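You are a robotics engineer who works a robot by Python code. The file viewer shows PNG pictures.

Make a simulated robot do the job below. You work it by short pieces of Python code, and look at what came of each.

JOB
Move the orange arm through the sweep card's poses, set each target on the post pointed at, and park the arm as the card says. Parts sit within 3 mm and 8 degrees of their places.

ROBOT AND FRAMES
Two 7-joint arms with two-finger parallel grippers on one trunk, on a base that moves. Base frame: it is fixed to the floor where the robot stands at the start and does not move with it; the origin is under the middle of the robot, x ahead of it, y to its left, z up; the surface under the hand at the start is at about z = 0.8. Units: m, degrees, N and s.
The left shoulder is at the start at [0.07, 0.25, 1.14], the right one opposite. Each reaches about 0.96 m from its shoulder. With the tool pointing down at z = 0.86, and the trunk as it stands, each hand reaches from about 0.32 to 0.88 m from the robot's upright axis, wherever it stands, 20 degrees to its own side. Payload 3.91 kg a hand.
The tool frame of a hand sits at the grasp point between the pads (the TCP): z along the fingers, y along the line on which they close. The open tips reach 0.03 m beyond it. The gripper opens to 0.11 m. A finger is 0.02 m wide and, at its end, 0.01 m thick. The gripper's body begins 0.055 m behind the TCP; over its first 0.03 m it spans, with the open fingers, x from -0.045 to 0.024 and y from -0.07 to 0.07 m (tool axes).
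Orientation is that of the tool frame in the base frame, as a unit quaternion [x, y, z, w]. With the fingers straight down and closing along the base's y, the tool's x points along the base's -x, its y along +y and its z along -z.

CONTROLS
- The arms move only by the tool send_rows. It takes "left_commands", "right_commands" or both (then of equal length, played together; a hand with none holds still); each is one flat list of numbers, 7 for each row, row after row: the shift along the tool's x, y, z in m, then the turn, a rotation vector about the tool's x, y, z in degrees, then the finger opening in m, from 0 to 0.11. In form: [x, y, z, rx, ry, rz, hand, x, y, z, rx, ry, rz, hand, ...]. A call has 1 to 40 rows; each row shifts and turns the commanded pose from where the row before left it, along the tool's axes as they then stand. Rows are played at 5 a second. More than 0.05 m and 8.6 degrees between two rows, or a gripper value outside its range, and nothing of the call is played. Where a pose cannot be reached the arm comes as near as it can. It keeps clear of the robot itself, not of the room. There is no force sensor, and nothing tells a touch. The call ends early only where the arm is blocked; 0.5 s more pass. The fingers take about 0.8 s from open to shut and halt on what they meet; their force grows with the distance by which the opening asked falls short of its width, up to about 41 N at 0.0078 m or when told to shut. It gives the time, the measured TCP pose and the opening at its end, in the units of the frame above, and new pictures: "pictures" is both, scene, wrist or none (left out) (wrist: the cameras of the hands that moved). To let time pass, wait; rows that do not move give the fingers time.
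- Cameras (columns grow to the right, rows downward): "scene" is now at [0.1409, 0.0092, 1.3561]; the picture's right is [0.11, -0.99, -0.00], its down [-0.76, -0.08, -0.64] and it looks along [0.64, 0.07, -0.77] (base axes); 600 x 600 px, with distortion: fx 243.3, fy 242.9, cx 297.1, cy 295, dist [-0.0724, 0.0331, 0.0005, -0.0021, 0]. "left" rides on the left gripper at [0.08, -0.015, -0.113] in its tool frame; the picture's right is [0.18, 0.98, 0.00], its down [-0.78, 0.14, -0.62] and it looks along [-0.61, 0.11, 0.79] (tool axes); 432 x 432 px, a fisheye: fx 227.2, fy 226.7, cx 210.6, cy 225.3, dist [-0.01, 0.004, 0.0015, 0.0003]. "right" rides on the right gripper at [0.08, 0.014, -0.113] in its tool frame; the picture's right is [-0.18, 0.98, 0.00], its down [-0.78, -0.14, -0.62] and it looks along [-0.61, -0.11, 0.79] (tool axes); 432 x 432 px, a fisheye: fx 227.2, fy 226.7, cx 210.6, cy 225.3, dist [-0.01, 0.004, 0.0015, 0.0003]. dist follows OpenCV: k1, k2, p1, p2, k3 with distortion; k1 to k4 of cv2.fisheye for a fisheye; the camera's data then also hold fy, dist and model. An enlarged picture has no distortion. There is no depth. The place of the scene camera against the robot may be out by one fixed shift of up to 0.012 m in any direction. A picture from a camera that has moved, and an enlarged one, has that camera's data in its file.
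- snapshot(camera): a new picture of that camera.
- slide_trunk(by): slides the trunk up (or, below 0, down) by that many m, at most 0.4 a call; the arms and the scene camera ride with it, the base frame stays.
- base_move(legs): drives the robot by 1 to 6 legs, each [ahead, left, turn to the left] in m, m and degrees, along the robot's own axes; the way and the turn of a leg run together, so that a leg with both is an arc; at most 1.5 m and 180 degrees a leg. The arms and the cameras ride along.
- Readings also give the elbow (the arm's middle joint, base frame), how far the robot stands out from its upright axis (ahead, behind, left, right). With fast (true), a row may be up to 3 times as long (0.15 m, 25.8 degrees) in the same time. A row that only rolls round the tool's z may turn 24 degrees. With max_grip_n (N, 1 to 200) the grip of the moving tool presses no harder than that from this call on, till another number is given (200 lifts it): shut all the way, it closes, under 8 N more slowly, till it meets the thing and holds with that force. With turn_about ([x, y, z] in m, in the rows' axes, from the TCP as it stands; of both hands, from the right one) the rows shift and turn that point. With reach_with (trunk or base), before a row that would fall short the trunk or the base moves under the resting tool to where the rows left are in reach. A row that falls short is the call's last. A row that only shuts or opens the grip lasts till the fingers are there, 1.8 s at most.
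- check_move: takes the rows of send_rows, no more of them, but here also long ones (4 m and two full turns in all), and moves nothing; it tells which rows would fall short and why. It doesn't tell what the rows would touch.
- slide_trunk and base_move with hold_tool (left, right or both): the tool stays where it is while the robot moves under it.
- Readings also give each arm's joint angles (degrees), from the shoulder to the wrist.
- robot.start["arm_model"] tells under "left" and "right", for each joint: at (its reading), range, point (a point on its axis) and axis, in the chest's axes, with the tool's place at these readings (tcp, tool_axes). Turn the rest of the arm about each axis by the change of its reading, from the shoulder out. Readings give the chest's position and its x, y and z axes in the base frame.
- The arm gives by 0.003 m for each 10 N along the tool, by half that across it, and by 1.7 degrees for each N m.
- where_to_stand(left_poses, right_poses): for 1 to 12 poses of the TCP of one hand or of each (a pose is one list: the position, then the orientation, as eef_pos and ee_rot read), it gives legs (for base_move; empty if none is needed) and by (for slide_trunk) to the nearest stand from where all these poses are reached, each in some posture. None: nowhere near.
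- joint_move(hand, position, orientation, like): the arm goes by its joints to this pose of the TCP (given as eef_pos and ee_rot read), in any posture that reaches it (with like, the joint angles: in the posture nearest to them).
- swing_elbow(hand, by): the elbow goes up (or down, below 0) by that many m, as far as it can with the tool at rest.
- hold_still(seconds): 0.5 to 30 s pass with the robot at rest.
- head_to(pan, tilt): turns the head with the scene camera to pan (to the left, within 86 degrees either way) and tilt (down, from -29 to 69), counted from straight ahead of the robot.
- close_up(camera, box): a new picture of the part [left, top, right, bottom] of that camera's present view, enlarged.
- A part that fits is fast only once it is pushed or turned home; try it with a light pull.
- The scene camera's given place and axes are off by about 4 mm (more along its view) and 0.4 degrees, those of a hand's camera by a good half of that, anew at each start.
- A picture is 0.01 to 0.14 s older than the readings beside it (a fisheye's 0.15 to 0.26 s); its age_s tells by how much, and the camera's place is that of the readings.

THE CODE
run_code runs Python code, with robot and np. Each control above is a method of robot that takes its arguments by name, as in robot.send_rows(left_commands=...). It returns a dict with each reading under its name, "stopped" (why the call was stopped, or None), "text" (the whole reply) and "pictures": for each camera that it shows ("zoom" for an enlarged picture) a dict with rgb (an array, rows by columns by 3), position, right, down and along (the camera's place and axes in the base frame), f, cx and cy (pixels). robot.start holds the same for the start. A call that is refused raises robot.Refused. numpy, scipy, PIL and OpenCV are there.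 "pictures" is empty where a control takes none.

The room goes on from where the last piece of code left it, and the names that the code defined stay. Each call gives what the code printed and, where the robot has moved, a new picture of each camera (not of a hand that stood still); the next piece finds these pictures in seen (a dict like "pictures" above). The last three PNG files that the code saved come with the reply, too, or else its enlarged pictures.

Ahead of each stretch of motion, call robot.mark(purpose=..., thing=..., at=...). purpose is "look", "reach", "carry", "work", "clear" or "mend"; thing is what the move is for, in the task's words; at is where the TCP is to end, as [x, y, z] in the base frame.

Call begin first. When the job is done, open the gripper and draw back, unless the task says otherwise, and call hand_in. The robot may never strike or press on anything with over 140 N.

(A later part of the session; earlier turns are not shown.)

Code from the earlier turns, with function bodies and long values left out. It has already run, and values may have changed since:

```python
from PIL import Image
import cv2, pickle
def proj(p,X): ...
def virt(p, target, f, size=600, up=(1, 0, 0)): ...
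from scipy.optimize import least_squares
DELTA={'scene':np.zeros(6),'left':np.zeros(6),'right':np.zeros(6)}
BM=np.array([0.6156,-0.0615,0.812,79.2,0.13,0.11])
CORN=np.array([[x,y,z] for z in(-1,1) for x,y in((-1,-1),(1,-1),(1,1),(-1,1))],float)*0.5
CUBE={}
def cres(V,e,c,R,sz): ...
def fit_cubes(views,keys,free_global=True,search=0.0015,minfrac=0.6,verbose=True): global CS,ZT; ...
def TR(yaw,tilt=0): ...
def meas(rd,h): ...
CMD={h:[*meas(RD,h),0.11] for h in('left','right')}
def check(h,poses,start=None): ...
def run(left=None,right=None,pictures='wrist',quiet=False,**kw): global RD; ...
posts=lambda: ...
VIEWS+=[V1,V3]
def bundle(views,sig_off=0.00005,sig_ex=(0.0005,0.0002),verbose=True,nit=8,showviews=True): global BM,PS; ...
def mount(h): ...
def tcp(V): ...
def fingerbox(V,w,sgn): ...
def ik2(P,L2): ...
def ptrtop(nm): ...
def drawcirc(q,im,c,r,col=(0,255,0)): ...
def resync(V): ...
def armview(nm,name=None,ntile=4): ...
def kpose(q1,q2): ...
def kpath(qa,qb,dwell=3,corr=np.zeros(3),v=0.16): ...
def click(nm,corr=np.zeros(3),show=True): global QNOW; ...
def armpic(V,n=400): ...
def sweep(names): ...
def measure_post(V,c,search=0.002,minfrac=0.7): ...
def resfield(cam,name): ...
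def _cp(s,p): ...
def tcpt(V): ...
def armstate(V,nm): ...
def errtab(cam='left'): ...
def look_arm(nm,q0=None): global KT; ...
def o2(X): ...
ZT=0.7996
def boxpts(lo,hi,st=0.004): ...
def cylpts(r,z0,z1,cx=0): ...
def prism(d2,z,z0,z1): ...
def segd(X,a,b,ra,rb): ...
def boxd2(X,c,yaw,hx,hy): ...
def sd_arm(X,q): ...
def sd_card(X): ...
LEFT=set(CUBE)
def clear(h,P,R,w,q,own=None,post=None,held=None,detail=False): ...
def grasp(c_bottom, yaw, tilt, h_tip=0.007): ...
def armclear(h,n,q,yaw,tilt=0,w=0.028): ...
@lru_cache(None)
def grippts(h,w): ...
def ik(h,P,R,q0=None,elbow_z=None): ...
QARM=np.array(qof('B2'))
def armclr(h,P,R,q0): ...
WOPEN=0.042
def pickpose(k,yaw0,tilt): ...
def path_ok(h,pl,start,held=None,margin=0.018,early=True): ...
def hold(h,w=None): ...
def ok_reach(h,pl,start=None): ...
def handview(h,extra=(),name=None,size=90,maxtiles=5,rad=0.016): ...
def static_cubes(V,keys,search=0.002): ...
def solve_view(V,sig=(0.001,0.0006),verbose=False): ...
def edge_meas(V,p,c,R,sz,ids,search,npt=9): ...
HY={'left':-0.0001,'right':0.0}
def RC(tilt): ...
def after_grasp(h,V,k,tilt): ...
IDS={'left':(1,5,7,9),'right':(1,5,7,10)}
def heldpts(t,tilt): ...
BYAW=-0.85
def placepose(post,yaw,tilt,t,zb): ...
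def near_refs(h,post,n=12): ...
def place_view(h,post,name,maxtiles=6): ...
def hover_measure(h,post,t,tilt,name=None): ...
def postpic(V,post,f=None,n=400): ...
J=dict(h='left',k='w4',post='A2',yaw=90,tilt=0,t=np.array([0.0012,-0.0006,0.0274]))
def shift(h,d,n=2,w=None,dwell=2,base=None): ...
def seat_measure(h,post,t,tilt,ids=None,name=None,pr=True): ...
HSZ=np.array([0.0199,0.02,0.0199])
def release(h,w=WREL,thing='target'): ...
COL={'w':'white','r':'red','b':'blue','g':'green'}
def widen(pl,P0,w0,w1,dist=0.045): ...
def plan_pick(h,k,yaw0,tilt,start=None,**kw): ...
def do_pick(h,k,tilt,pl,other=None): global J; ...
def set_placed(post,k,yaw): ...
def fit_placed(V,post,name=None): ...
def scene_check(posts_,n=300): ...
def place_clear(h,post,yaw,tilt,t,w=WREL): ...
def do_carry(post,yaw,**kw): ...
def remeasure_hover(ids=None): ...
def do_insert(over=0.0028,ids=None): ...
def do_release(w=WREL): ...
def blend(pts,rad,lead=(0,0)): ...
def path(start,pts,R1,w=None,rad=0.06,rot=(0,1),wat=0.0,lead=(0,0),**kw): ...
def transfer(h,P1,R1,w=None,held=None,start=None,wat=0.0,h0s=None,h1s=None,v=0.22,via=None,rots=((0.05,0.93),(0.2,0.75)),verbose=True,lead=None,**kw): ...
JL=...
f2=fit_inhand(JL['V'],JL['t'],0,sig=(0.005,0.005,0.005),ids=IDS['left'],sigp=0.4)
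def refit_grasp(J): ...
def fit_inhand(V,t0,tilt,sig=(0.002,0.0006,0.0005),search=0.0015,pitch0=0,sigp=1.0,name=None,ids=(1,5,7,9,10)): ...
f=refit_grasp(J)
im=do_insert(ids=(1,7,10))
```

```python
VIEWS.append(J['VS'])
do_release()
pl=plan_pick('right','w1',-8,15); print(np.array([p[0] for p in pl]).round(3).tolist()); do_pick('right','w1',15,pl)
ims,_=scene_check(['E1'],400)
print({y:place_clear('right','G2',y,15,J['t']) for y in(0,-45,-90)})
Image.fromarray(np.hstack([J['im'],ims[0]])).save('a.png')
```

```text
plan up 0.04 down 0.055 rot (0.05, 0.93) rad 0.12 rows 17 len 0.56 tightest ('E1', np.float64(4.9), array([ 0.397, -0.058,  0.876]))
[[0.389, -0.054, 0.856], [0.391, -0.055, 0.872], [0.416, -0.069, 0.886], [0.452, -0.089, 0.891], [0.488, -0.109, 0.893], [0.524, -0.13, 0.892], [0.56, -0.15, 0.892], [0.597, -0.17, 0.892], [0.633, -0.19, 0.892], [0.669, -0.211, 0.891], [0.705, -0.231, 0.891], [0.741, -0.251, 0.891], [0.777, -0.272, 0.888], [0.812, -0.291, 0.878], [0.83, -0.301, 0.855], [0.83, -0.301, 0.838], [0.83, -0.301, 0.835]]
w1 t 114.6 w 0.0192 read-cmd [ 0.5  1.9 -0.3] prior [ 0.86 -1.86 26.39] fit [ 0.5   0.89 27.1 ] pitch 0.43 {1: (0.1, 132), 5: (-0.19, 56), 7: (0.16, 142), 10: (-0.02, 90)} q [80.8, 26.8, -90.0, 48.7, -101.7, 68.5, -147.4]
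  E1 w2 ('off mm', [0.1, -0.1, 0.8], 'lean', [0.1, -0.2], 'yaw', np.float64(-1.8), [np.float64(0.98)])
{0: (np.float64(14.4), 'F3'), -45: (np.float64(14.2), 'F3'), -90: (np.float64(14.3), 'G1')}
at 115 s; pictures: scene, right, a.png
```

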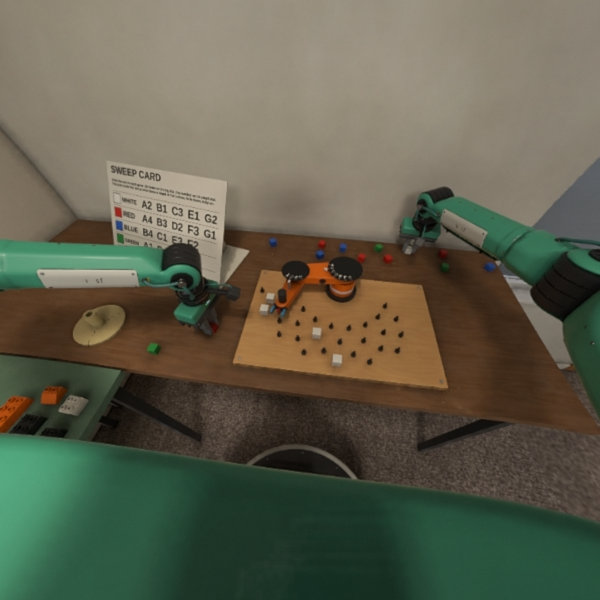

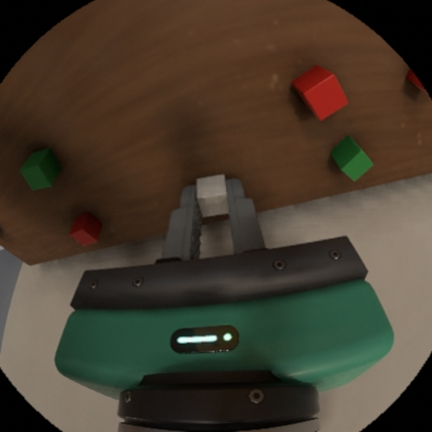

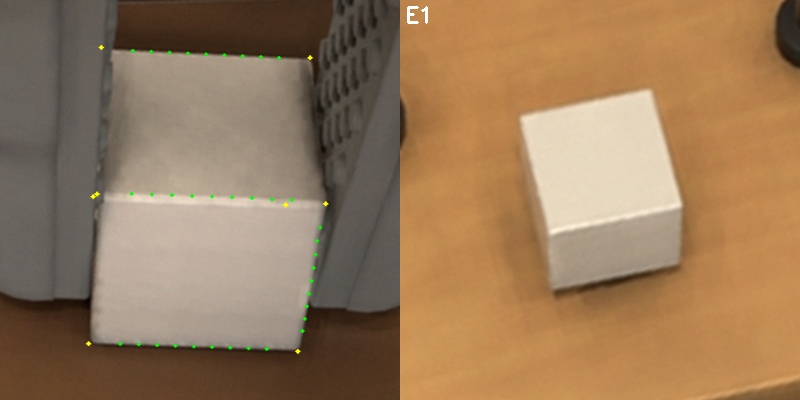

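```python
SEAT=0.0055
def goodhover():
    f=J['f']; V=J['VH']
    return len(V.E)>=3 and V.rms<0.2 and all(abs(v[0])<0.25 or v[1]<15 for a,v in f['info'].items() if a!=5) and np.linalg.norm(f['t']-J['t'])<0.0008 and np.abs(V.extra[3:]).max()<0.0022 and np.abs(J['off'][:2]).max()<0.004 and J['off'][2]>0.0185
im=do_carry('G2',0); g=goodhover(); print(g)
if g: im=np.hstack([im,do_insert(ids=(1,7,10))])
Image.fromarray(im).save('a.png')
```

```text
room at post (np.float64(14.4), 'F3')
plan up 0.04 down 0.04 rot (0.05, 0.93) rad 0.12 rows 13 len 0.405 tightest ('G2', np.float64(3.0), array([ 0.474, -0.216,  0.873]))
G2 hover t 117.7 seen-cmd [ 1.5 -2.6 -0.8] [ 0.19 -0.09 -0.23] posts 15 rms 0.08 extra [-1.3  0.   1.5] t [ 0.72  0.78 27.13] pitch 0.13 | foot-post mm [ 1.32 -2.57 20.62] lean [ 0.  -0.2] {1: (0.13, 146), 5: (-0.12, 71), 7: (0.2, 49), 10: (-0.05, 87)}
True
G2 seen-cmd [ 1.9 -2.   1.6] read-cmd [ 1.7 -0.5  1.2] posts 12 t [ 0.62  0.69 27.2 ] pitch 0.03 | foot-post mm [0.61 0.44 5.12] lean [-0.2 -0.1] {1: 0.05, 7: 0.05, 10: -0.05} chest 1.141
  seated True
at 119 s; pictures: scene, right, a.png
```

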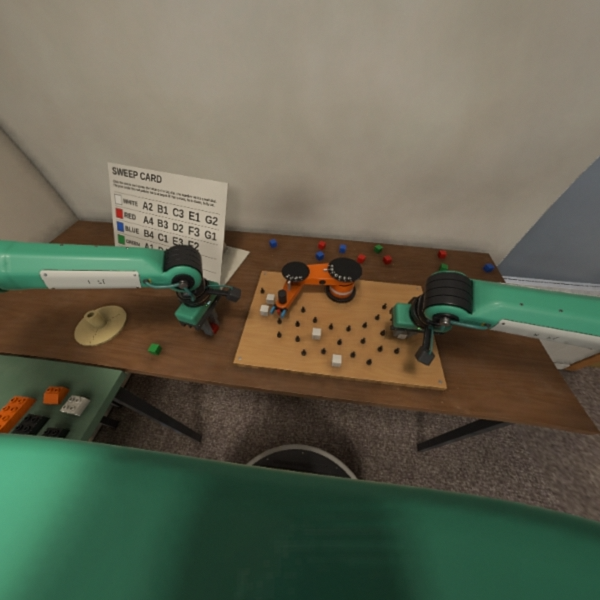

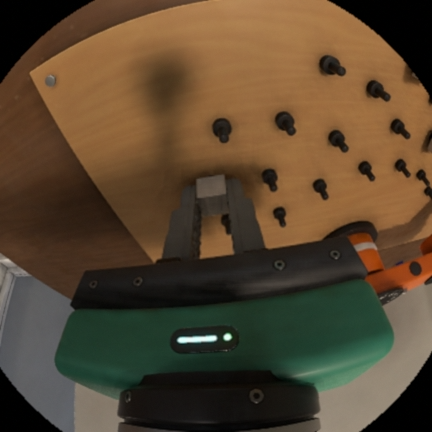

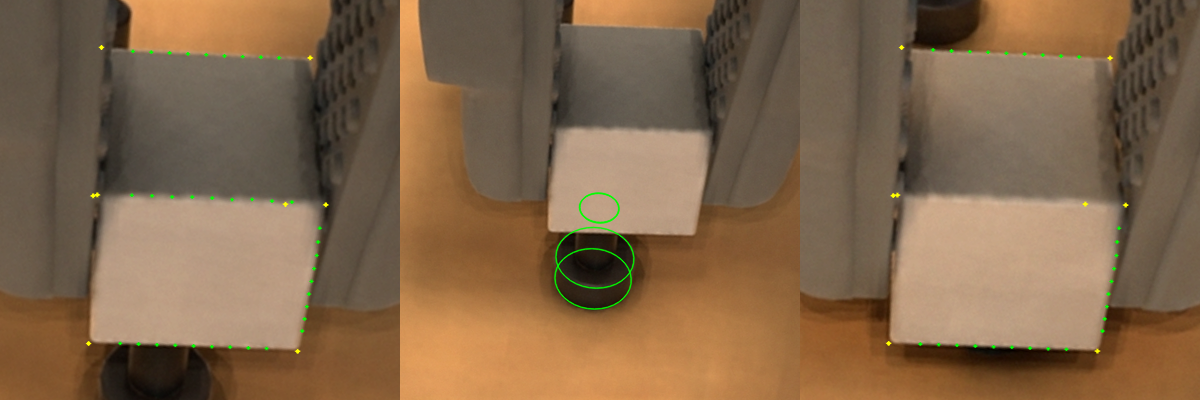

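```python
VIEWS+= [J['VH'],J['VS']]
do_release()
pl=plan_pick('right','r2',-28,0); do_pick('right','r2',0,pl); JR=J
ims,_=scene_check(['G2'],400)
print({y:place_clear('left','A4',y,0,JL['t'],0.027) for y in range(40,80,5)})
Image.fromarray(np.hstack([J['im'],ims[0]])).save('a.png')
```

```text
plan up 0.04 down 0.055 rot (0.05, 0.93) rad 0.12 rows 12 len 0.364 tightest ('G2', np.float64(5.5), array([ 0.483, -0.213,  0.878]))
r2 t 123.3 w 0.0185 read-cmd [ 1.4  1.2 -0.2] prior [ 0.54 -1.61 26.85] fit [ 1.63  0.74 27.17] pitch -0.46 {1: (0.1, 47), 5: (0.43, 64), 7: (0.15, 67), 10: (0.03, 76)} q [81.2, 14.2, -89.9, 48.8, -95.1, 82.8, -116.7]
  G2 w1 ('off mm', [0.3, 0.3, -0.3], 'lean', [-0.4, -0.1], 'yaw', np.float64(-1.5), [np.float64(0.98)])
{40: (np.float64(-0.6), 'arm'), 45: (np.float64(1.2), 'arm'), 50: (np.float64(3.3), 'arm'), 55: (np.float64(4.3), 'arm'), 60: (np.float64(4.3), 'arm'), 65: (np.float64(3.9), 'arm'), 70: (np.float64(2.1), 'arm'), 75: (np.float64(0.7), 'arm')}
at 123 s; pictures: scene, right, a.png
```

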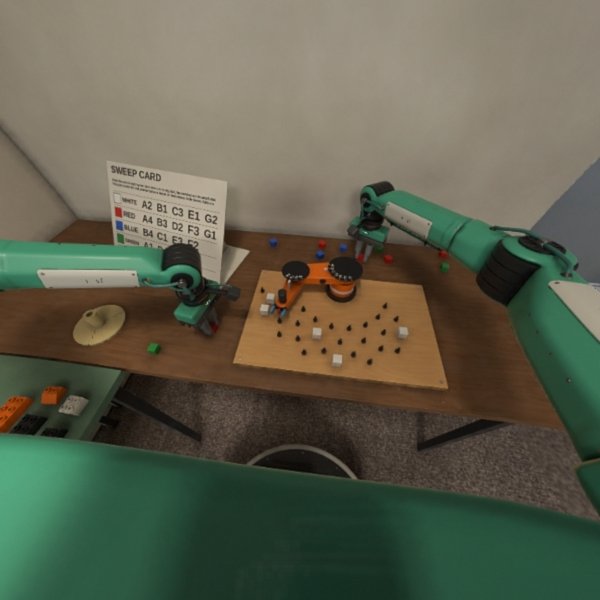

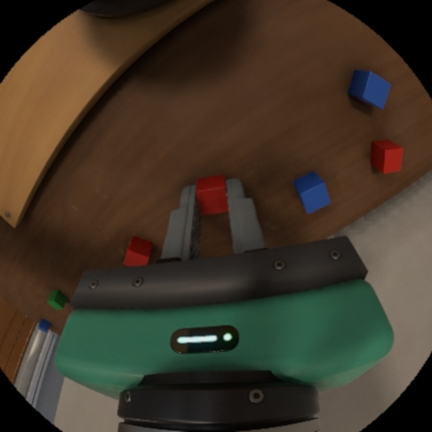

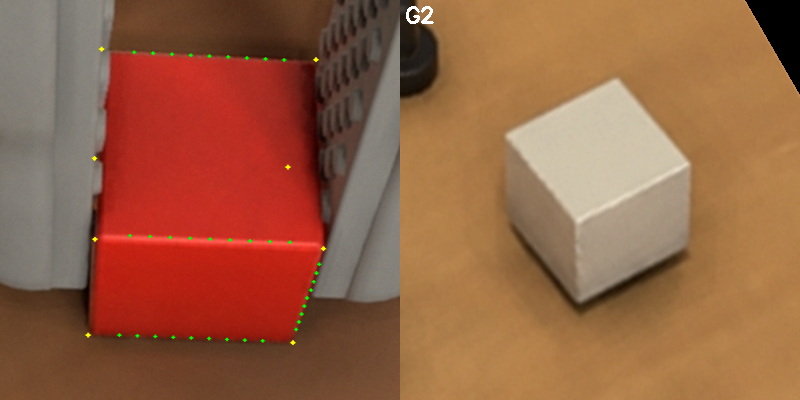

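```python
J=JL
bundle(VIEWS,sig_ex=(0.001,0.0006),showviews=False)
for j in (JR,JL): j['t']=refit_grasp(j)['t']
HY['right']=JR['t'][1]; HY['left']=JL['t'][1]
for y in(52,55,58,61,64):
    o=[]
    for w in(0.019,0.026):
        o.append(round(1000*min(sd_arm(placepose('A4',y,0,J['t'],zb)[0]+grippts('left',w)[0]@TR(y+BYAW).T,QARM).min() for zb in(0.004,0.015,0.03,0.05)),1))
    print(y,o)
WREL=0.026
im=do_carry('A4',58,h1s=[0.07,0.09,0.11],lead=(0.006,0.04),v=0.2); g=goodhover(); print(g); WREL=0.029
Image.fromarray(im).save('a.png')
```

```text
BM [ 0.61417 -0.06321  0.81464 79.09854  0.12997  0.11004] sd [0.0002  0.0002  0.00119 0.07597 0.00007 0.00006]
PS [ 5.84  5.12  2.81 16.31  2.74 16.46]
scene [0.088 0.085 0.301] [-0.82  1.49  7.48] sd [0.05 0.07 0.07] [0.8  0.97 1.04]
left [0.134 0.198 0.137] [-1.19 -1.97 -0.79] sd [0.03 0.05 0.06] [0.28 0.78 0.94]
right [-0.178 -0.058 -0.203] [-2.64 -1.04  0.54] sd [0.04 0.06 0.06] [0.45 0.87 0.9 ]
grasp [ 0.54362117  0.8        26.85287596] [ 1.78013606  0.1378604  27.8038565 ] {1: (np.float64(0.16), 47), 5: (np.float64(0.37), 62), 7: (np.float64(0.23), 67), 10: (np.float64(0.02), 76)}
grasp [ 2.46139521 -0.6        26.87398685] [ 2.72390141 -0.64676878 27.0167919 ] {1: (np.float64(0.07), 45), 5: (np.float64(0.01), 54), 7: (np.float64(0.07), 45), 9: (np.float64(-0.02), 64)}
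52 [np.float64(4.9), np.float64(3.9)]
55 [np.float64(6.0), np.float64(5.2)]
58 [np.float64(7.2), np.float64(6.6)]
61 [np.float64(6.4), np.float64(5.3)]
64 [np.float64(5.5), np.float64(4.1)]
room at post (np.float64(3.7), 'arm')
plan up 0.09 down 0.11 rot (0.05, 0.93) rad 0.12 rows 13 len 0.375 tightest ('arm', np.float64(18.2), array([0.506, 0.118, 0.961]))
A4 hover t 127.0 seen-cmd [ 0.8  3.6 -0.2] [0.07 0.21 0.52] posts 9 rms 0.08 extra [1.1 0.4 1.3] t [ 2.62 -0.72 27.1 ] pitch -0.37 | foot-post mm [ 0.81  3.7  21.17] lean [ 0.  -0.4] {1: (0.13, 69), 5: (0.61, 38), 7: (0.24, 45), 9: (0.07, 39)}
True
at 127 s; pictures: scene, left, a.png
```

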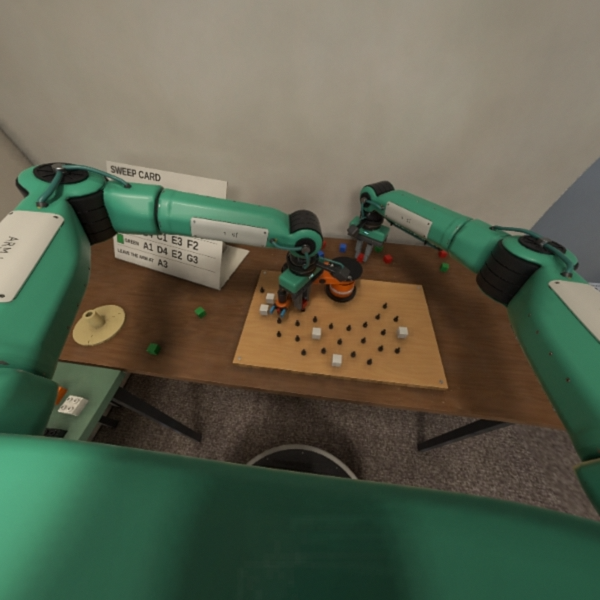

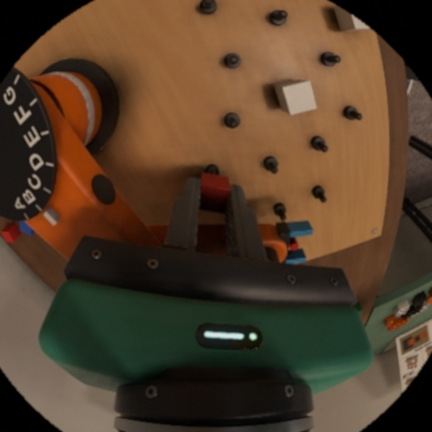

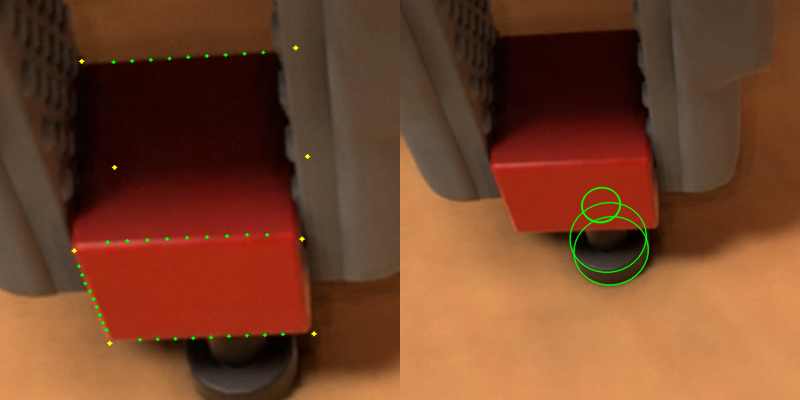

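```python
ZT=BM[2]-0.0161
for j in (JR,JL): j['t']=refit_grasp(j)['t']
im=remeasure_hover(); g=goodhover(); print(g)
def do_insert(over=0.0025,ids=None):
    h,post,off=J['h'],J['post'],J['off']; P,R,w=hold(h); dz=SEAT-over-off[2]; lat=np.r_[-off[:2],0]; n=np.linalg.norm(lat)
    fr,fl=([0.02,0.08,0.22,0.45,0.72,0.92,1.0],[0.5,0.95]) if n>0.0025 else (([0.08,0.22,0.45,0.72,0.92,1.0],[0.8]) if n>0.0012 else ([0.12,0.38,0.68,0.9,1.0],[0.8]))
    fl=fl+[1]*9; pl=[(P+lat*fl[i]+[0,0,dz*a],R,w) for i,a in enumerate(fr)]
    robot.mark(purpose='work',thing='press '+COL[J['k'][0]]+' target home on post '+post,at=(pl[-1][0]+[0,0,over]).round(4).tolist())
    run(**{h:pl+[pl[-1]]*2},pictures='both',quiet=True)
    V,f,o=seat_measure(h,post,J['f']['t'],J['tilt'],ids=ids or tuple(i for i in IDS[h] if i!=5)); J['seat']=o; J['VS']=V; J['fs']=f
    J['seated']=abs(o[2]-SEAT)<0.0013 and np.abs(o[:2]).max()<0.0016 and np.linalg.norm(f['t']-J['f']['t'])<0.001
    print('  seated',J['seated']); return f['im']
if g: im=np.hstack([im,do_insert(over=0.0015)])
Image.fromarray(im).save('a.png')
```

```text
grasp [ 0.54075556  0.1378604  27.74981038] [ 1.52740009  0.04110403 28.25333304] {1: (np.float64(0.12), 47), 5: (np.float64(0.37), 60), 7: (np.float64(0.19), 67), 10: (np.float64(0.03), 76)}
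grasp [ 2.46052157 -0.64676878 27.76204837] [ 2.30068743 -0.50962592 27.75447332] {1: (np.float64(0.01), 45), 5: (np.float64(-0.02), 54), 7: (np.float64(-0.01), 45), 9: (np.float64(-0.03), 64)}
A4 hover t 127.0 seen-cmd [ 0.8  3.6 -0.3] [0.07 0.21 0.52] posts 9 rms 0.08 extra [1.1 0.4 1.3] t [ 2.22 -0.58 27.82] pitch -0.19 | foot-post mm [ 0.88  4.09 20.44] lean [ 0.1 -0.2] {1: (0.09, 72), 5: (0.59, 38), 7: (0.17, 46), 9: (0.08, 41)}
False
at 127 s; pictures: a.png
```

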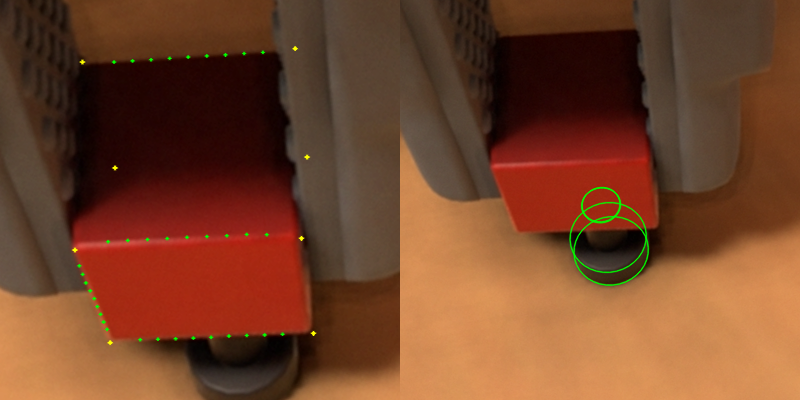

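```python
im=do_insert(over=0.0015); Image.fromarray(im).save('a.png')
```

```text
A4 seen-cmd [1.  2.8 1.5] read-cmd [1.7 1.5 1.6] posts 9 t [ 2.27 -0.52 27.93] pitch -0.9 | foot-post mm [ 0.33 -0.68  5.67] lean [-0.5 -0.8] {1: 0.12, 7: 0.14, 9: -0.02} chest 1.1363
  seated True
at 129 s; pictures: scene, left, a.png
```

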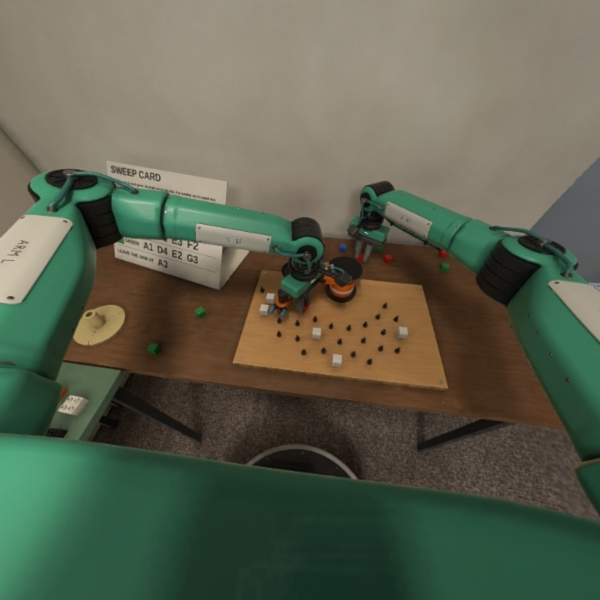

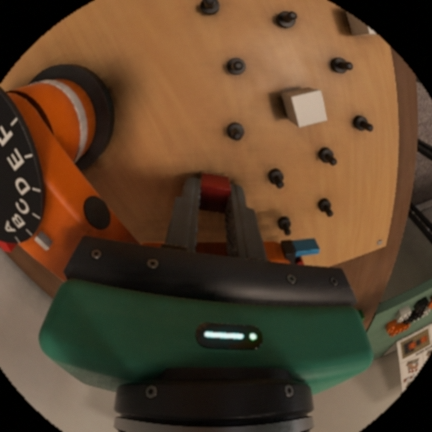

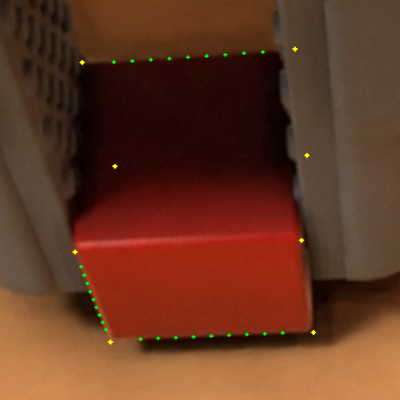

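```python
from scipy.spatial import cKDTree
def armcloud(h,P,R,q0=None):
    q,e,pts=ik(h,P,R,q0); F,B=grippts(h,0.042); t=np.linspace(0,1,14)[:,None]
    return P+np.vstack([F,B])@R.T,np.vstack([pts[3]*(1-t)+pts[5]*t,pts[1]*(1-t)+pts[3]*t]),q,e
def gap(h,pl,other=None):
    o='right' if h=='left' else 'left'; Go,Ao,_,_=armcloud(o,*(other or CMD[o])[:2]); tg,ta=cKDTree(Go),cKDTree(Ao); m=1; mc=1; q=None; js=[]
    for P,R,w in pl[::2]+[pl[-1]]:
        G,A,q,e=armcloud(h,P,R,q); js.append(q)
        m=min(m,tg.query(G)[0].min(),tg.query(A)[0].min()-0.06,ta.query(G)[0].min()-0.06,ta.query(A)[0].min()-0.12); mc=min(mc,sd_card(A).min()-0.055)
    js=np.array(js); return dict(other=round(1000*m),card=round(1000*mc),j4min=round(js[:,3].min()),j7=(round(js[:,6].min()),round(js[:,6].max())))
def ok_reach(h,pl,start=None,other=None):
    t=check(h,pl[:40],start)
    if 'every row is in reach' not in t: raise RuntimeError(t)
    g=gap(h,pl,other); print('  gaps',g)
    if g['other']<40 or g['card']<20: raise RuntimeError('arms too close')
do_release(0.026); JL=None
W=np.array([0.575,-0.265,0.895]); RW=TR(-10); P0=CMD['right'][0]
pr=path(CMD['right'],[P0+[0,0,0.055],np.array([0.69,-0.235,0.897]),W],RW,rad=0.08,lead=(0.008,0),rot=(0.2,1))
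print(path_ok('right',pr,CMD['right'],heldpts(JR['t'],0),early=False)); ok_reach('right',pr)
P,R=pickpose('r1',-23,20)
pl=transfer('left',P,R,w=WOPEN,wat=0.3,h0s=[0.09,0.11,0.13],h1s=[0.07,0.09,0.11,0.13,0.15],lead=(0.05,0.02)); ok_reach('left',pl,other=pr[-1]); print(np.array([p[0] for p in pl]).round(3).tolist())
print({y:place_clear('left','B3',y,20,R.T@(np.r_[CUBE['r1'][:2],ZT+0.01]-P)) for y in (45,60,75,90)})
```

```text
(np.float64(0.022558059671950875), 'arm', np.float64(29.6), array([ 0.772, -0.134,  0.836]))
  gaps {'other': 103, 'card': 335, 'j4min': 48, 'j7': (-117, -114)}
plan up 0.13 down 0.09 rot (0.05, 0.93) rad 0.12 rows 17 len 0.444 tightest ('arm', np.float64(6.4), array([0.54 , 0.038, 0.933]))
  gaps {'other': 126, 'card': 102, 'j4min': 42, 'j7': (-161, -44)}
[[0.533, 0.039, 0.86], [0.533, 0.039, 0.876], [0.533, 0.039, 0.91], [0.545, 0.037, 0.948], [0.575, 0.033, 0.965], [0.605, 0.03, 0.967], [0.632, 0.026, 0.964], [0.658, 0.023, 0.959], [0.684, 0.02, 0.954], [0.71, 0.017, 0.948], [0.735, 0.014, 0.941], [0.762, 0.01, 0.93], [0.789, 0.007, 0.914], [0.812, 0.004, 0.886], [0.819, 0.003, 0.854], [0.819, 0.003, 0.837], [0.819, 0.003, 0.834]]
{45: (np.float64(4.2), 'arm'), 60: (np.float64(9.0), 'arm'), 75: (np.float64(11.0), 'A4'), 90: (np.float64(9.0), 'A4')}
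at 130 s; pictures: scene, left
```

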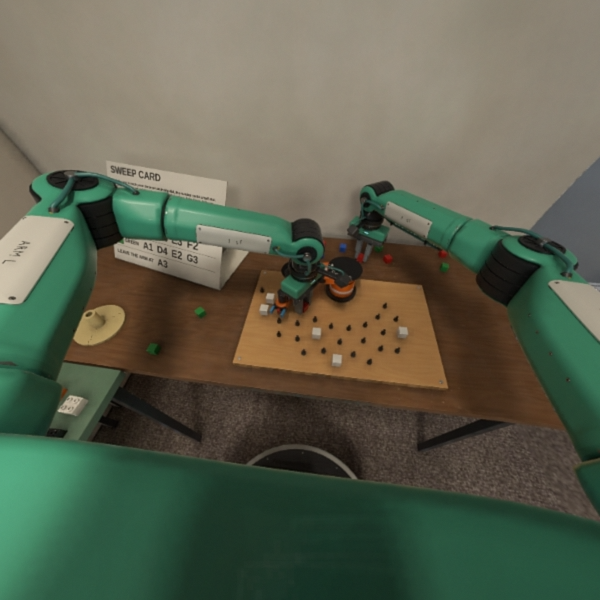

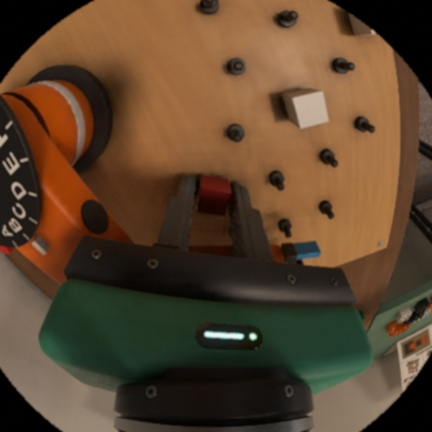

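```python
pl=transfer('left',P,R,w=WOPEN,wat=0.3,h0s=[0.13,0.145],h1s=[0.07,0.09,0.11,0.13,0.15],lead=(0.072,0.02)); ok_reach('left',pl,other=pr[-1])
robot.mark(purpose='carry',thing='red target towards post D2',at=W.tolist())
run(right=pr,pictures='none')
do_pick('left','r1',20,pl)
ims,_=scene_check(['A4'],400); Image.fromarray(np.hstack([J['im'],ims[0]])).save('a.png')
```

```text
plan up 0.13 down 0.09 rot (0.05, 0.93) rad 0.12 rows 17 len 0.452 tightest ('A4', np.float64(2.9), array([0.533, 0.039, 0.86 ]))
  gaps {'other': 126, 'card': 102, 'j4min': 42, 'j7': (-161, -44)}
right t 132.4 n 10 at [ 0.5763 -0.2633  0.8934] err mm [ 1.3  1.7 -1.6] deg [ 0.24  0.09 -0.33] w 0.0185 q [83.3, 51.1, -88.7, 104.4, -95.1, 86.9, -116.3] chest z 1.1379
r1 t 137.5 w 0.0184 read-cmd [ 2.1 -0.5 -0.3] prior [ 2.91 -0.43 25.82] fit [ 2.52 -0.35 26.1 ] pitch -0.42 {1: (0.1, 50), 5: (0.45, 19), 7: (0.06, 58), 9: (-0.02, 60)} q [82.9, 2.5, -99.3, 42.4, -94.8, 59.3, -160.1]
  A4 r5 ('off mm', [0.3, -0.6, -0.2], 'lean', [-0.1, -0.0], 'yaw', np.float64(58.0), [np.float64(0.9)])
at 138 s; pictures: scene, right, left, a.png
```

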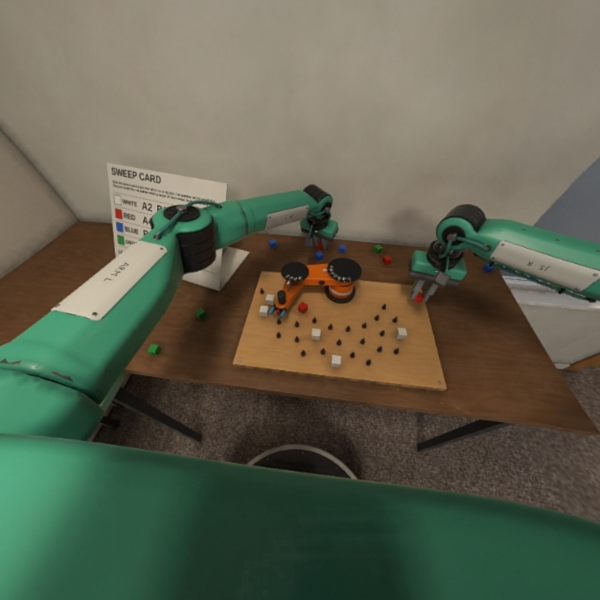

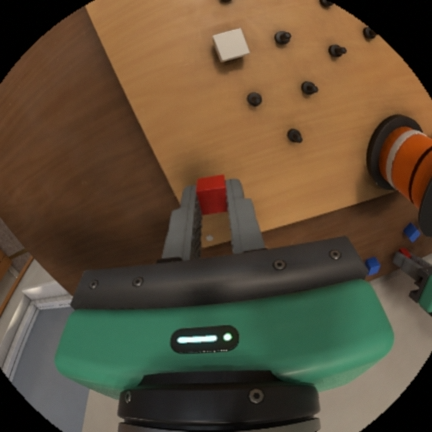

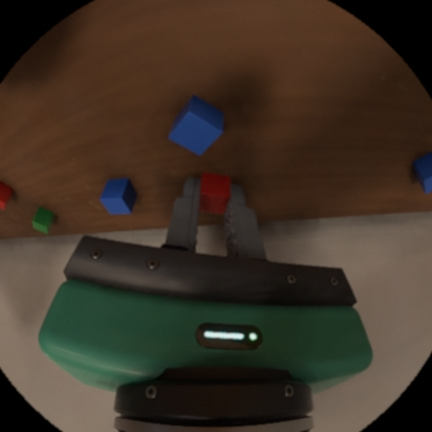

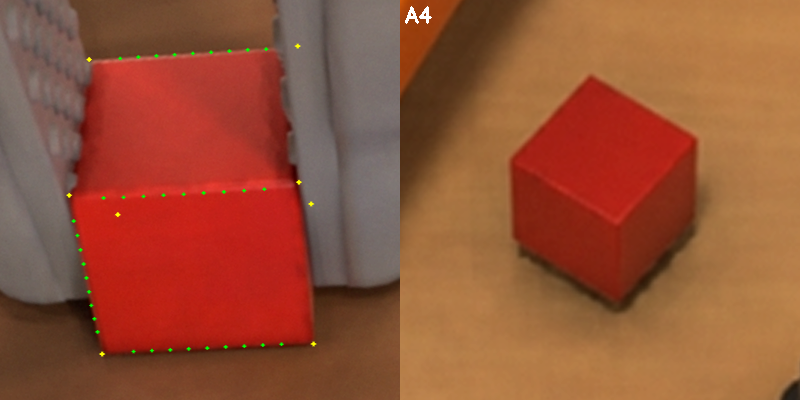

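```python
old={k:CUBE[k].copy() for k in CUBE}; zt=ZT
fit_cubes(VIEWS[:3],sorted(LEFT),free_global=False,verbose=False); print(ZT-zt,{k:(1000*(CUBE[k]-old[k])[:2]).round(1).tolist() for k in sorted(LEFT)})
def goodhover():
    f=J['f']; V=J['VH']
    return len(V.E)>=3 and V.rms<0.2 and all(abs(v[0])<0.27 or v[1]<15 for a,v in f['info'].items() if a!=5) and np.linalg.norm(f['t']-J['t'])<0.0009 and np.abs(V.extra[3:]).max()<0.0022 and np.abs(J['off'][:2]).max()<0.005 and J['off'][2]>0.0185
def place(post,yaw,**kw):
    im=do_carry(post,yaw,**kw); g=goodhover(); print('  good',g); J['seated']=False
    if g: im=np.hstack([im,do_insert()])
    return im
im=place('B3',75,lead=(0.01,0.02)); Image.fromarray(im).save('a.png')
```

```text
-4.8248611550505416e-08 {'b1': [0.1, -0.2], 'b2': [0.0, -0.1], 'b3': [-0.1, -0.1], 'b4': [-0.2, -0.4], 'g1': [-0.1, -0.1], 'g2': [-0.3, -0.1], 'g3': [0.4, 0.0], 'g4': [0.5, 0.1], 'r3': [-0.2, -0.1], 'r4': [-0.3, -0.1]}
room at post (np.float64(11.2), 'C2')
plan up 0.07 down 0.13 rot (0.05, 0.93) rad 0.12 rows 18 len 0.473 tightest ('arm', np.float64(19.7), array([0.641, 0.024, 0.956]))
  gaps {'other': 79, 'card': 104, 'j4min': 41, 'j7': (-162, -15)}
B3 hover t 141.8 seen-cmd [-0.7 -1.1 -1.6] [0.19 0.27 0.36] posts 7 rms 0.12 extra [ 0.2 -0.9 -0.6] t [ 2.75 -0.42 26.09] pitch 0.09 | foot-post mm [-0.88 -1.25 19.89] lean [ 0.3 -0.1] {1: (0.04, 49), 5: (-0.03, 34), 7: (0.08, 50), 9: (-0.01, 46)}
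  good True
B3 seen-cmd [-0.2 -1.   0.4] read-cmd [-0.4 -0.3  1.1] posts 7 t [ 2.71 -0.37 26.13] pitch 0.02 | foot-post mm [0.42 0.35 4.91] lean [ 0.3 -0.4] {1: 0.03, 7: -0.01, 9: -0.02} chest 1.1394
  seated True
at 144 s; pictures: scene, left, a.png
```

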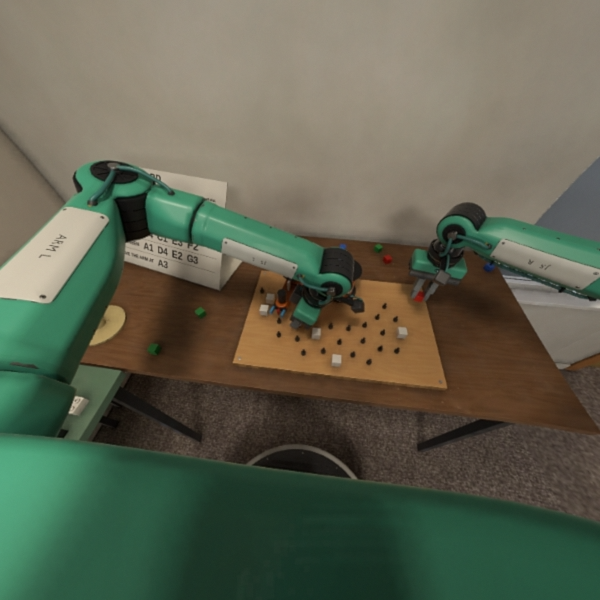

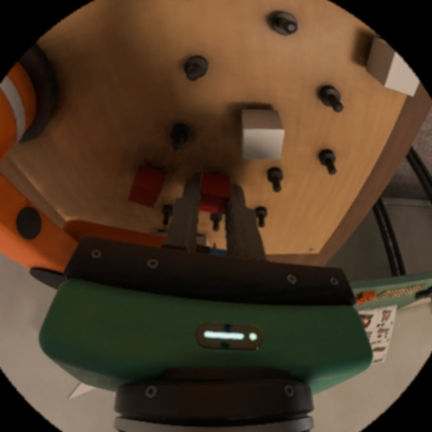

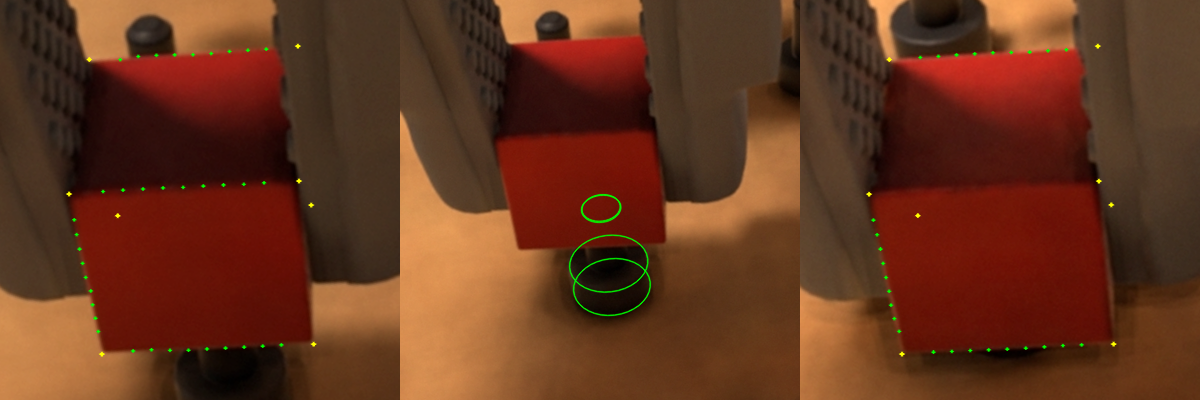

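```python
HOV=0.023
do_release(0.028)
pl=plan_pick('left','b1',35,20,lead=(0.03,0.02),h0s=[0.07,0.09,0.11,0.13,0.15]); print(np.array([p[0] for p in pl]).round(3).tolist())
print(min((clear('left',P,R,0.042,QARM,detail=True)['card']) for P,R,w in pl))
do_pick('left','b1',20,pl); JL=J
ims,_=scene_check(['B3'],400); Image.fromarray(np.hstack([J['im'],ims[0]])).save('a.png')
```

```text
plan up 0.15 down 0.055 rot (0.05, 0.93) rad 0.12 rows 15 len 0.497 tightest ('B3', np.float64(3.9), array([0.483, 0.042, 0.854]))
  gaps {'other': 81, 'card': 26, 'j4min': 53, 'j7': (-103, -14)}
[[0.483, 0.042, 0.857], [0.483, 0.042, 0.874], [0.485, 0.042, 0.908], [0.496, 0.047, 0.949], [0.528, 0.059, 0.973], [0.568, 0.075, 0.972], [0.607, 0.089, 0.96], [0.645, 0.104, 0.947], [0.684, 0.119, 0.933], [0.722, 0.133, 0.92], [0.759, 0.148, 0.904], [0.794, 0.161, 0.882], [0.81, 0.167, 0.854], [0.81, 0.167, 0.837], [0.81, 0.167, 0.834]]
0.06404141802128316
b1 t 148.4 w 0.019 read-cmd [0.9 2.7 1.7] prior [ 3.84 -1.88 27.69] fit [ 2.3  -0.46 28.5 ] pitch -0.31 {1: (0.14, 52), 5: (0.42, 26), 7: (0.1, 68), 9: (-0.02, 50)} q [87.3, 15.1, -107.0, 53.9, -102.3, 69.7, -100.0]
  B3 r1 ('off mm', [0.2, -0.5, 0.0], 'lean', [-0.5, -0.3], 'yaw', np.float64(75.0), [np.float64(0.73)])
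at 148 s; pictures: scene, left, a.png
```

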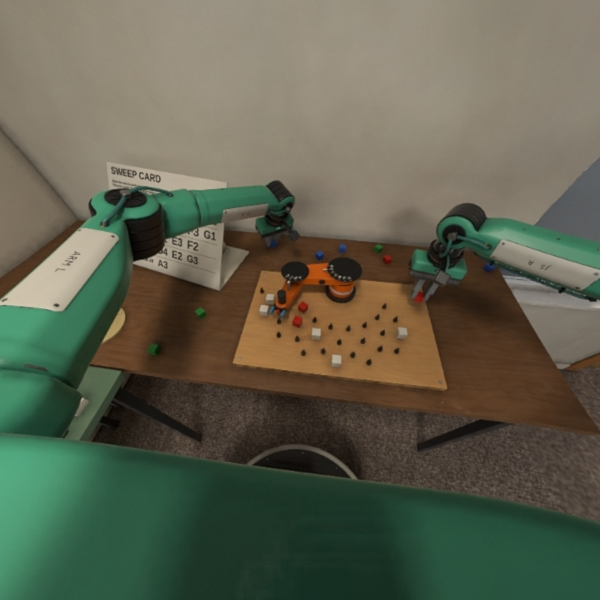

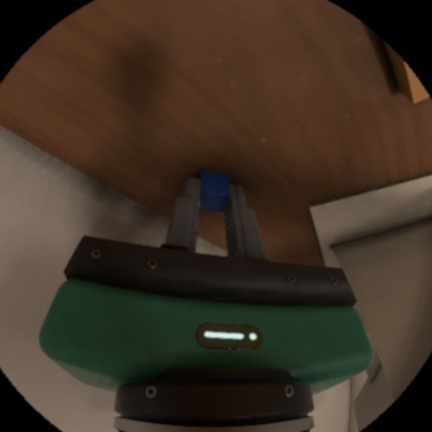

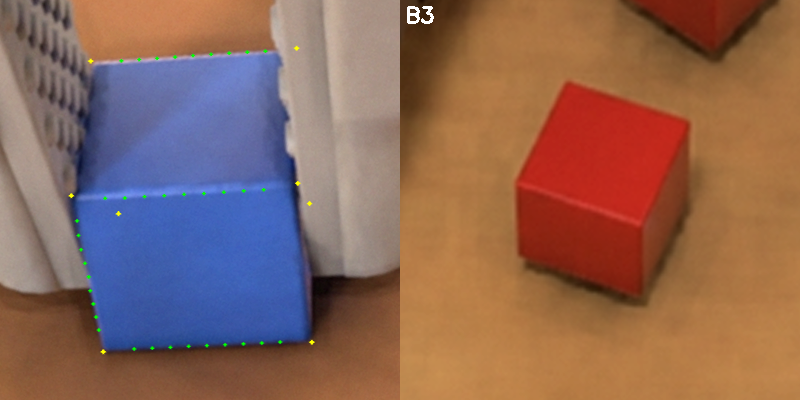

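```python
J=JR
print({y:place_clear('right','D2',y,0,J['t']) for y in(0,-20,-45,-90)})
im=place('D2',0,h0s=[0.002,0.02,0.04],lead=(0,0.012)); Image.fromarray(im).save('a.png')
```

```text
{0: (np.float64(7.8), 'E1'), -20: (np.float64(0.0), 'E1'), -45: (np.float64(1.5), 'E1'), -90: (np.float64(5.0), 'C3')}
room at post (np.float64(7.8), 'E1')
plan up 0.002 down 0.04 rot (0.05, 0.93) rad 0.12 rows 11 len 0.31 tightest ('D2', np.float64(3.6), array([ 0.417, -0.023,  0.876]))
  gaps {'other': 193, 'card': 343, 'j4min': 104, 'j7': (-117, -82)}
D2 hover t 151.8 seen-cmd [ 1.   2.  -1.1] [ 0.23  0.21 -0.25] posts 11 rms 0.05 extra [ 0.7 -0.9 -0.8] t [ 1.63  0.07 28.34] pitch -0.27 | foot-post mm [ 0.78  2.24 21.79] lean [-0.1 -0.2] {1: (0.14, 88), 5: (0.57, 31), 7: (0.26, 30), 10: (0.02, 57)}
  good True
D2 seen-cmd [0.2 2.4 1.5] read-cmd [-0.4  2.5  1.4] posts 8 t [ 1.39  0.08 28.44] pitch -0.56 | foot-post mm [-0.41  0.22  5.5 ] lean [-0.4 -0.1] {1: 0.11, 7: 0.11, 10: 0.03} chest 1.141
  seated True
at 154 s; pictures: scene, right, a.png
```

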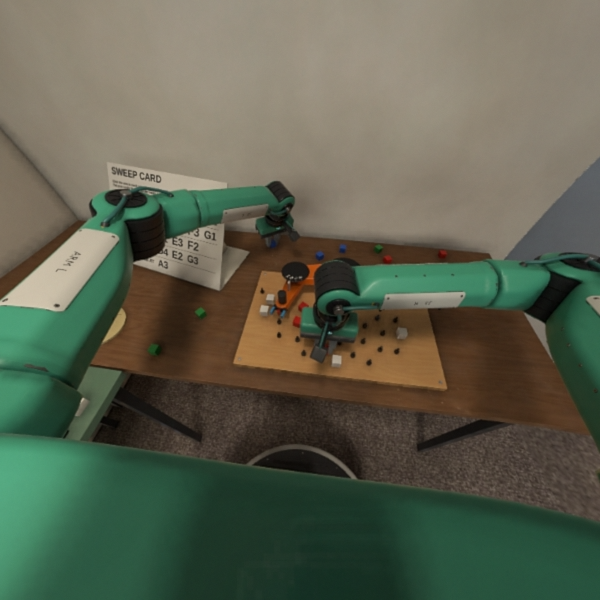

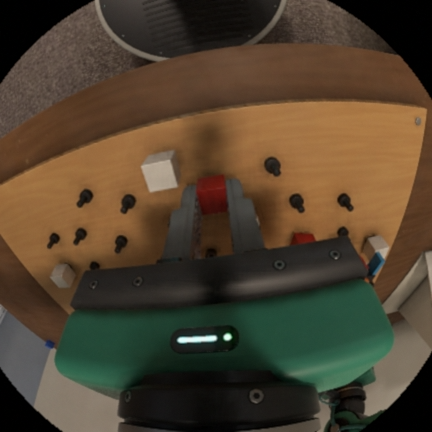

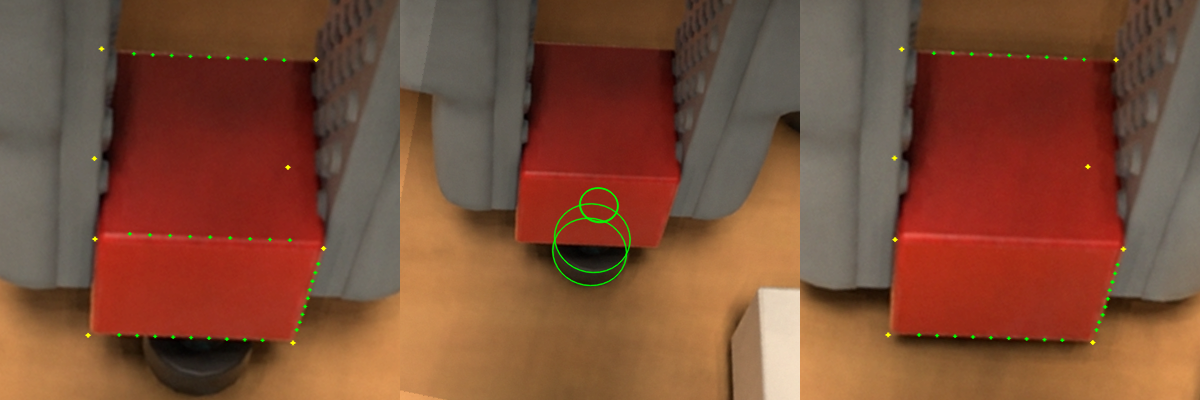

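```python
HY['right']=0.0001; HY['left']=-0.0005
def bestyaw(h,post,tilt,t,yaws):
    o={y:place_clear(h,post,y,tilt,t) for y in yaws}; print({y:(float(v[0]),v[1]) for y,v in o.items()})
    for y in yaws:
        if o[y][0]>=7.5: return y
    return max(o,key=lambda y:o[y][0])
def cycle(h,k,yaw0,tilt,post,yaws,prev=None,pk={},pc={}):
    pl=plan_pick(h,k,yaw0,tilt,**pk); do_pick(h,k,tilt,pl); top=[J['im']]
    if prev: top+=scene_check([prev],400)[0]
    top=np.hstack(top); Image.fromarray(top).save('b.png')
    im=place(post,bestyaw(h,post,tilt,J['t'],yaws),**pc); Image.fromarray(im).save('a.png')
do_release(0.028)
cycle('right','r3',-65,0,'F3',(-90,0,-65),prev='D2')
```

```text
plan up 0.11 down 0.13 rot (0.05, 0.93) rad 0.12 rows 17 len 0.567 tightest ('D2', np.float64(3.1), array([ 0.417, -0.024,  0.868]))
  gaps {'other': 142, 'card': 345, 'j4min': 49, 'j7': (-87, -81)}
r3 t 158.6 w 0.0189 read-cmd [-0.1 -1.  -0.4] prior [ 0.88  0.66 26.58] fit [ 0.76 -0.08 26.77] pitch -1.15 {1: (0.09, 41), 5: (0.18, 56), 7: (0.12, 38), 10: (-0.01, 84)} q [80.0, 22.3, -87.8, 51.1, -96.4, 82.9, -85.7]
  D2 r2 ('off mm', [-0.1, -0.2, -0.8], 'lean', [-1.0, -0.1], 'yaw', np.float64(-1.7), [np.float64(1.0)])
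{-90: (16.0, 'F4'), 0: (9.6, 'G2'), -65: (15.1, 'G2')}
room at post (np.float64(16.0), 'F4')
plan up 0.04 down 0.04 rot (0.05, 0.93) rad 0.12 rows 12 len 0.338 tightest ('F3', np.float64(3.6), array([ 0.483, -0.172,  0.874]))
  gaps {'other': 134, 'card': 407, 'j4min': 50, 'j7': (-86, -15)}
F3 hover t 161.6 seen-cmd [-0.8  0.7  1.3] [ 0.15 -0.19 -0.02] posts 11 rms 0.08 extra [ 1.6  0.3 -0.9] t [ 0.88 -0.07 26.84] pitch -0.21 | foot-post mm [-0.71  0.91 24.22] lean [-0.2  0.1] {1: (0.11, 90), 5: (0.63, 36), 7: (0.23, 66), 10: (-0.05, 67)}
  good True
F3 seen-cmd [-0.3  0.7  4.2] read-cmd [-1.1  1.3  3.1] posts 10 t [ 0.86 -0.09 26.98] pitch -0.85 | foot-post mm [ 0.58 -0.22  5.76] lean [-0.3  0.8] {1: 0.13, 7: 0.19, 10: 0.0} chest 1.1431
  seated True
at 163 s; pictures: scene, right, b.png, a.png
```

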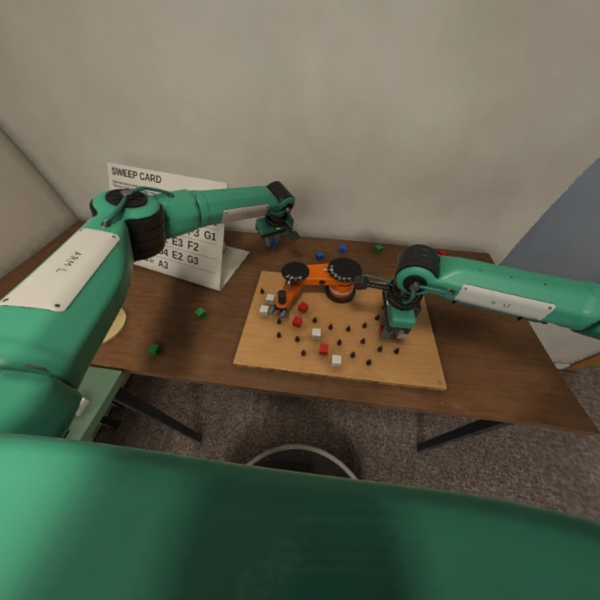

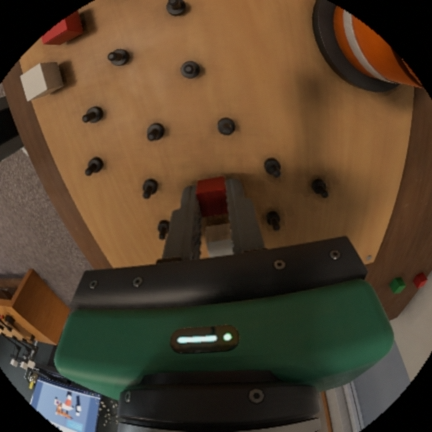

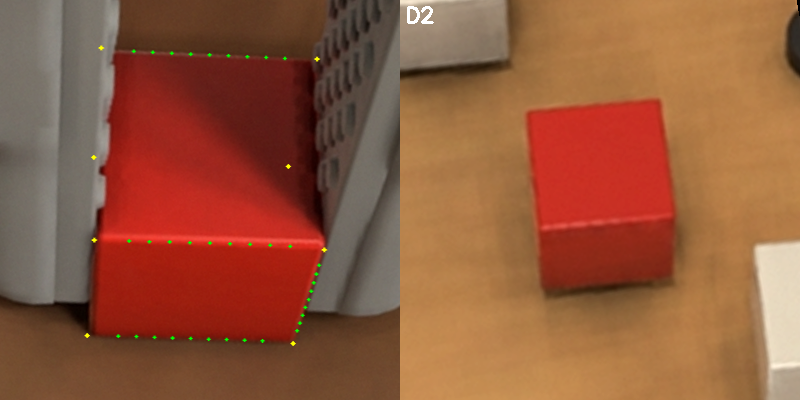

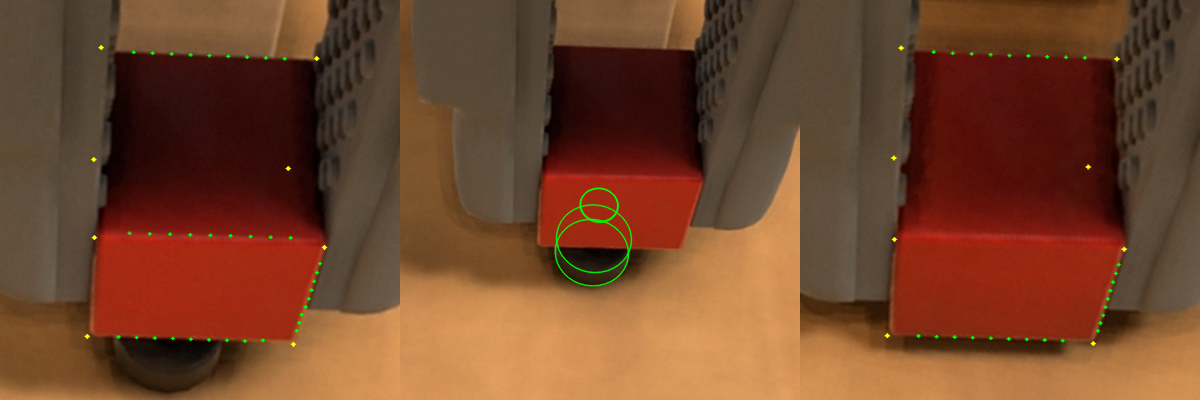

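```python
do_release()
for tilt in(25,30):
    try: pl=plan_pick('right','r4',3,tilt); print(tilt,'ok',ik('right',*pl[-1][:2])[0].round(0))
    except RuntimeError as e: print(tilt,e)
```

```text
plan up 0.04 down 0.055 rot (0.05, 0.93) rad 0.06 rows 18 len 0.483 tightest ('F3', np.float64(3.7), array([ 0.483, -0.173,  0.866]))
  gaps {'other': 203, 'card': 432, 'j4min': 53, 'j7': (-166, -15)}
25 ok [  73.   39.  -77.   53. -107.   59. -168.]
plan up 0.04 down 0.055 rot (0.05, 0.93) rad 0.06 rows 18 len 0.481 tightest ('F3', np.float64(3.7), array([ 0.483, -0.173,  0.866]))
  gaps {'other': 203, 'card': 432, 'j4min': 58, 'j7': (-162, -15)}
30 ok [  78.   43.  -90.   58. -102.   49. -163.]
at 164 s; pictures: scene, right
```

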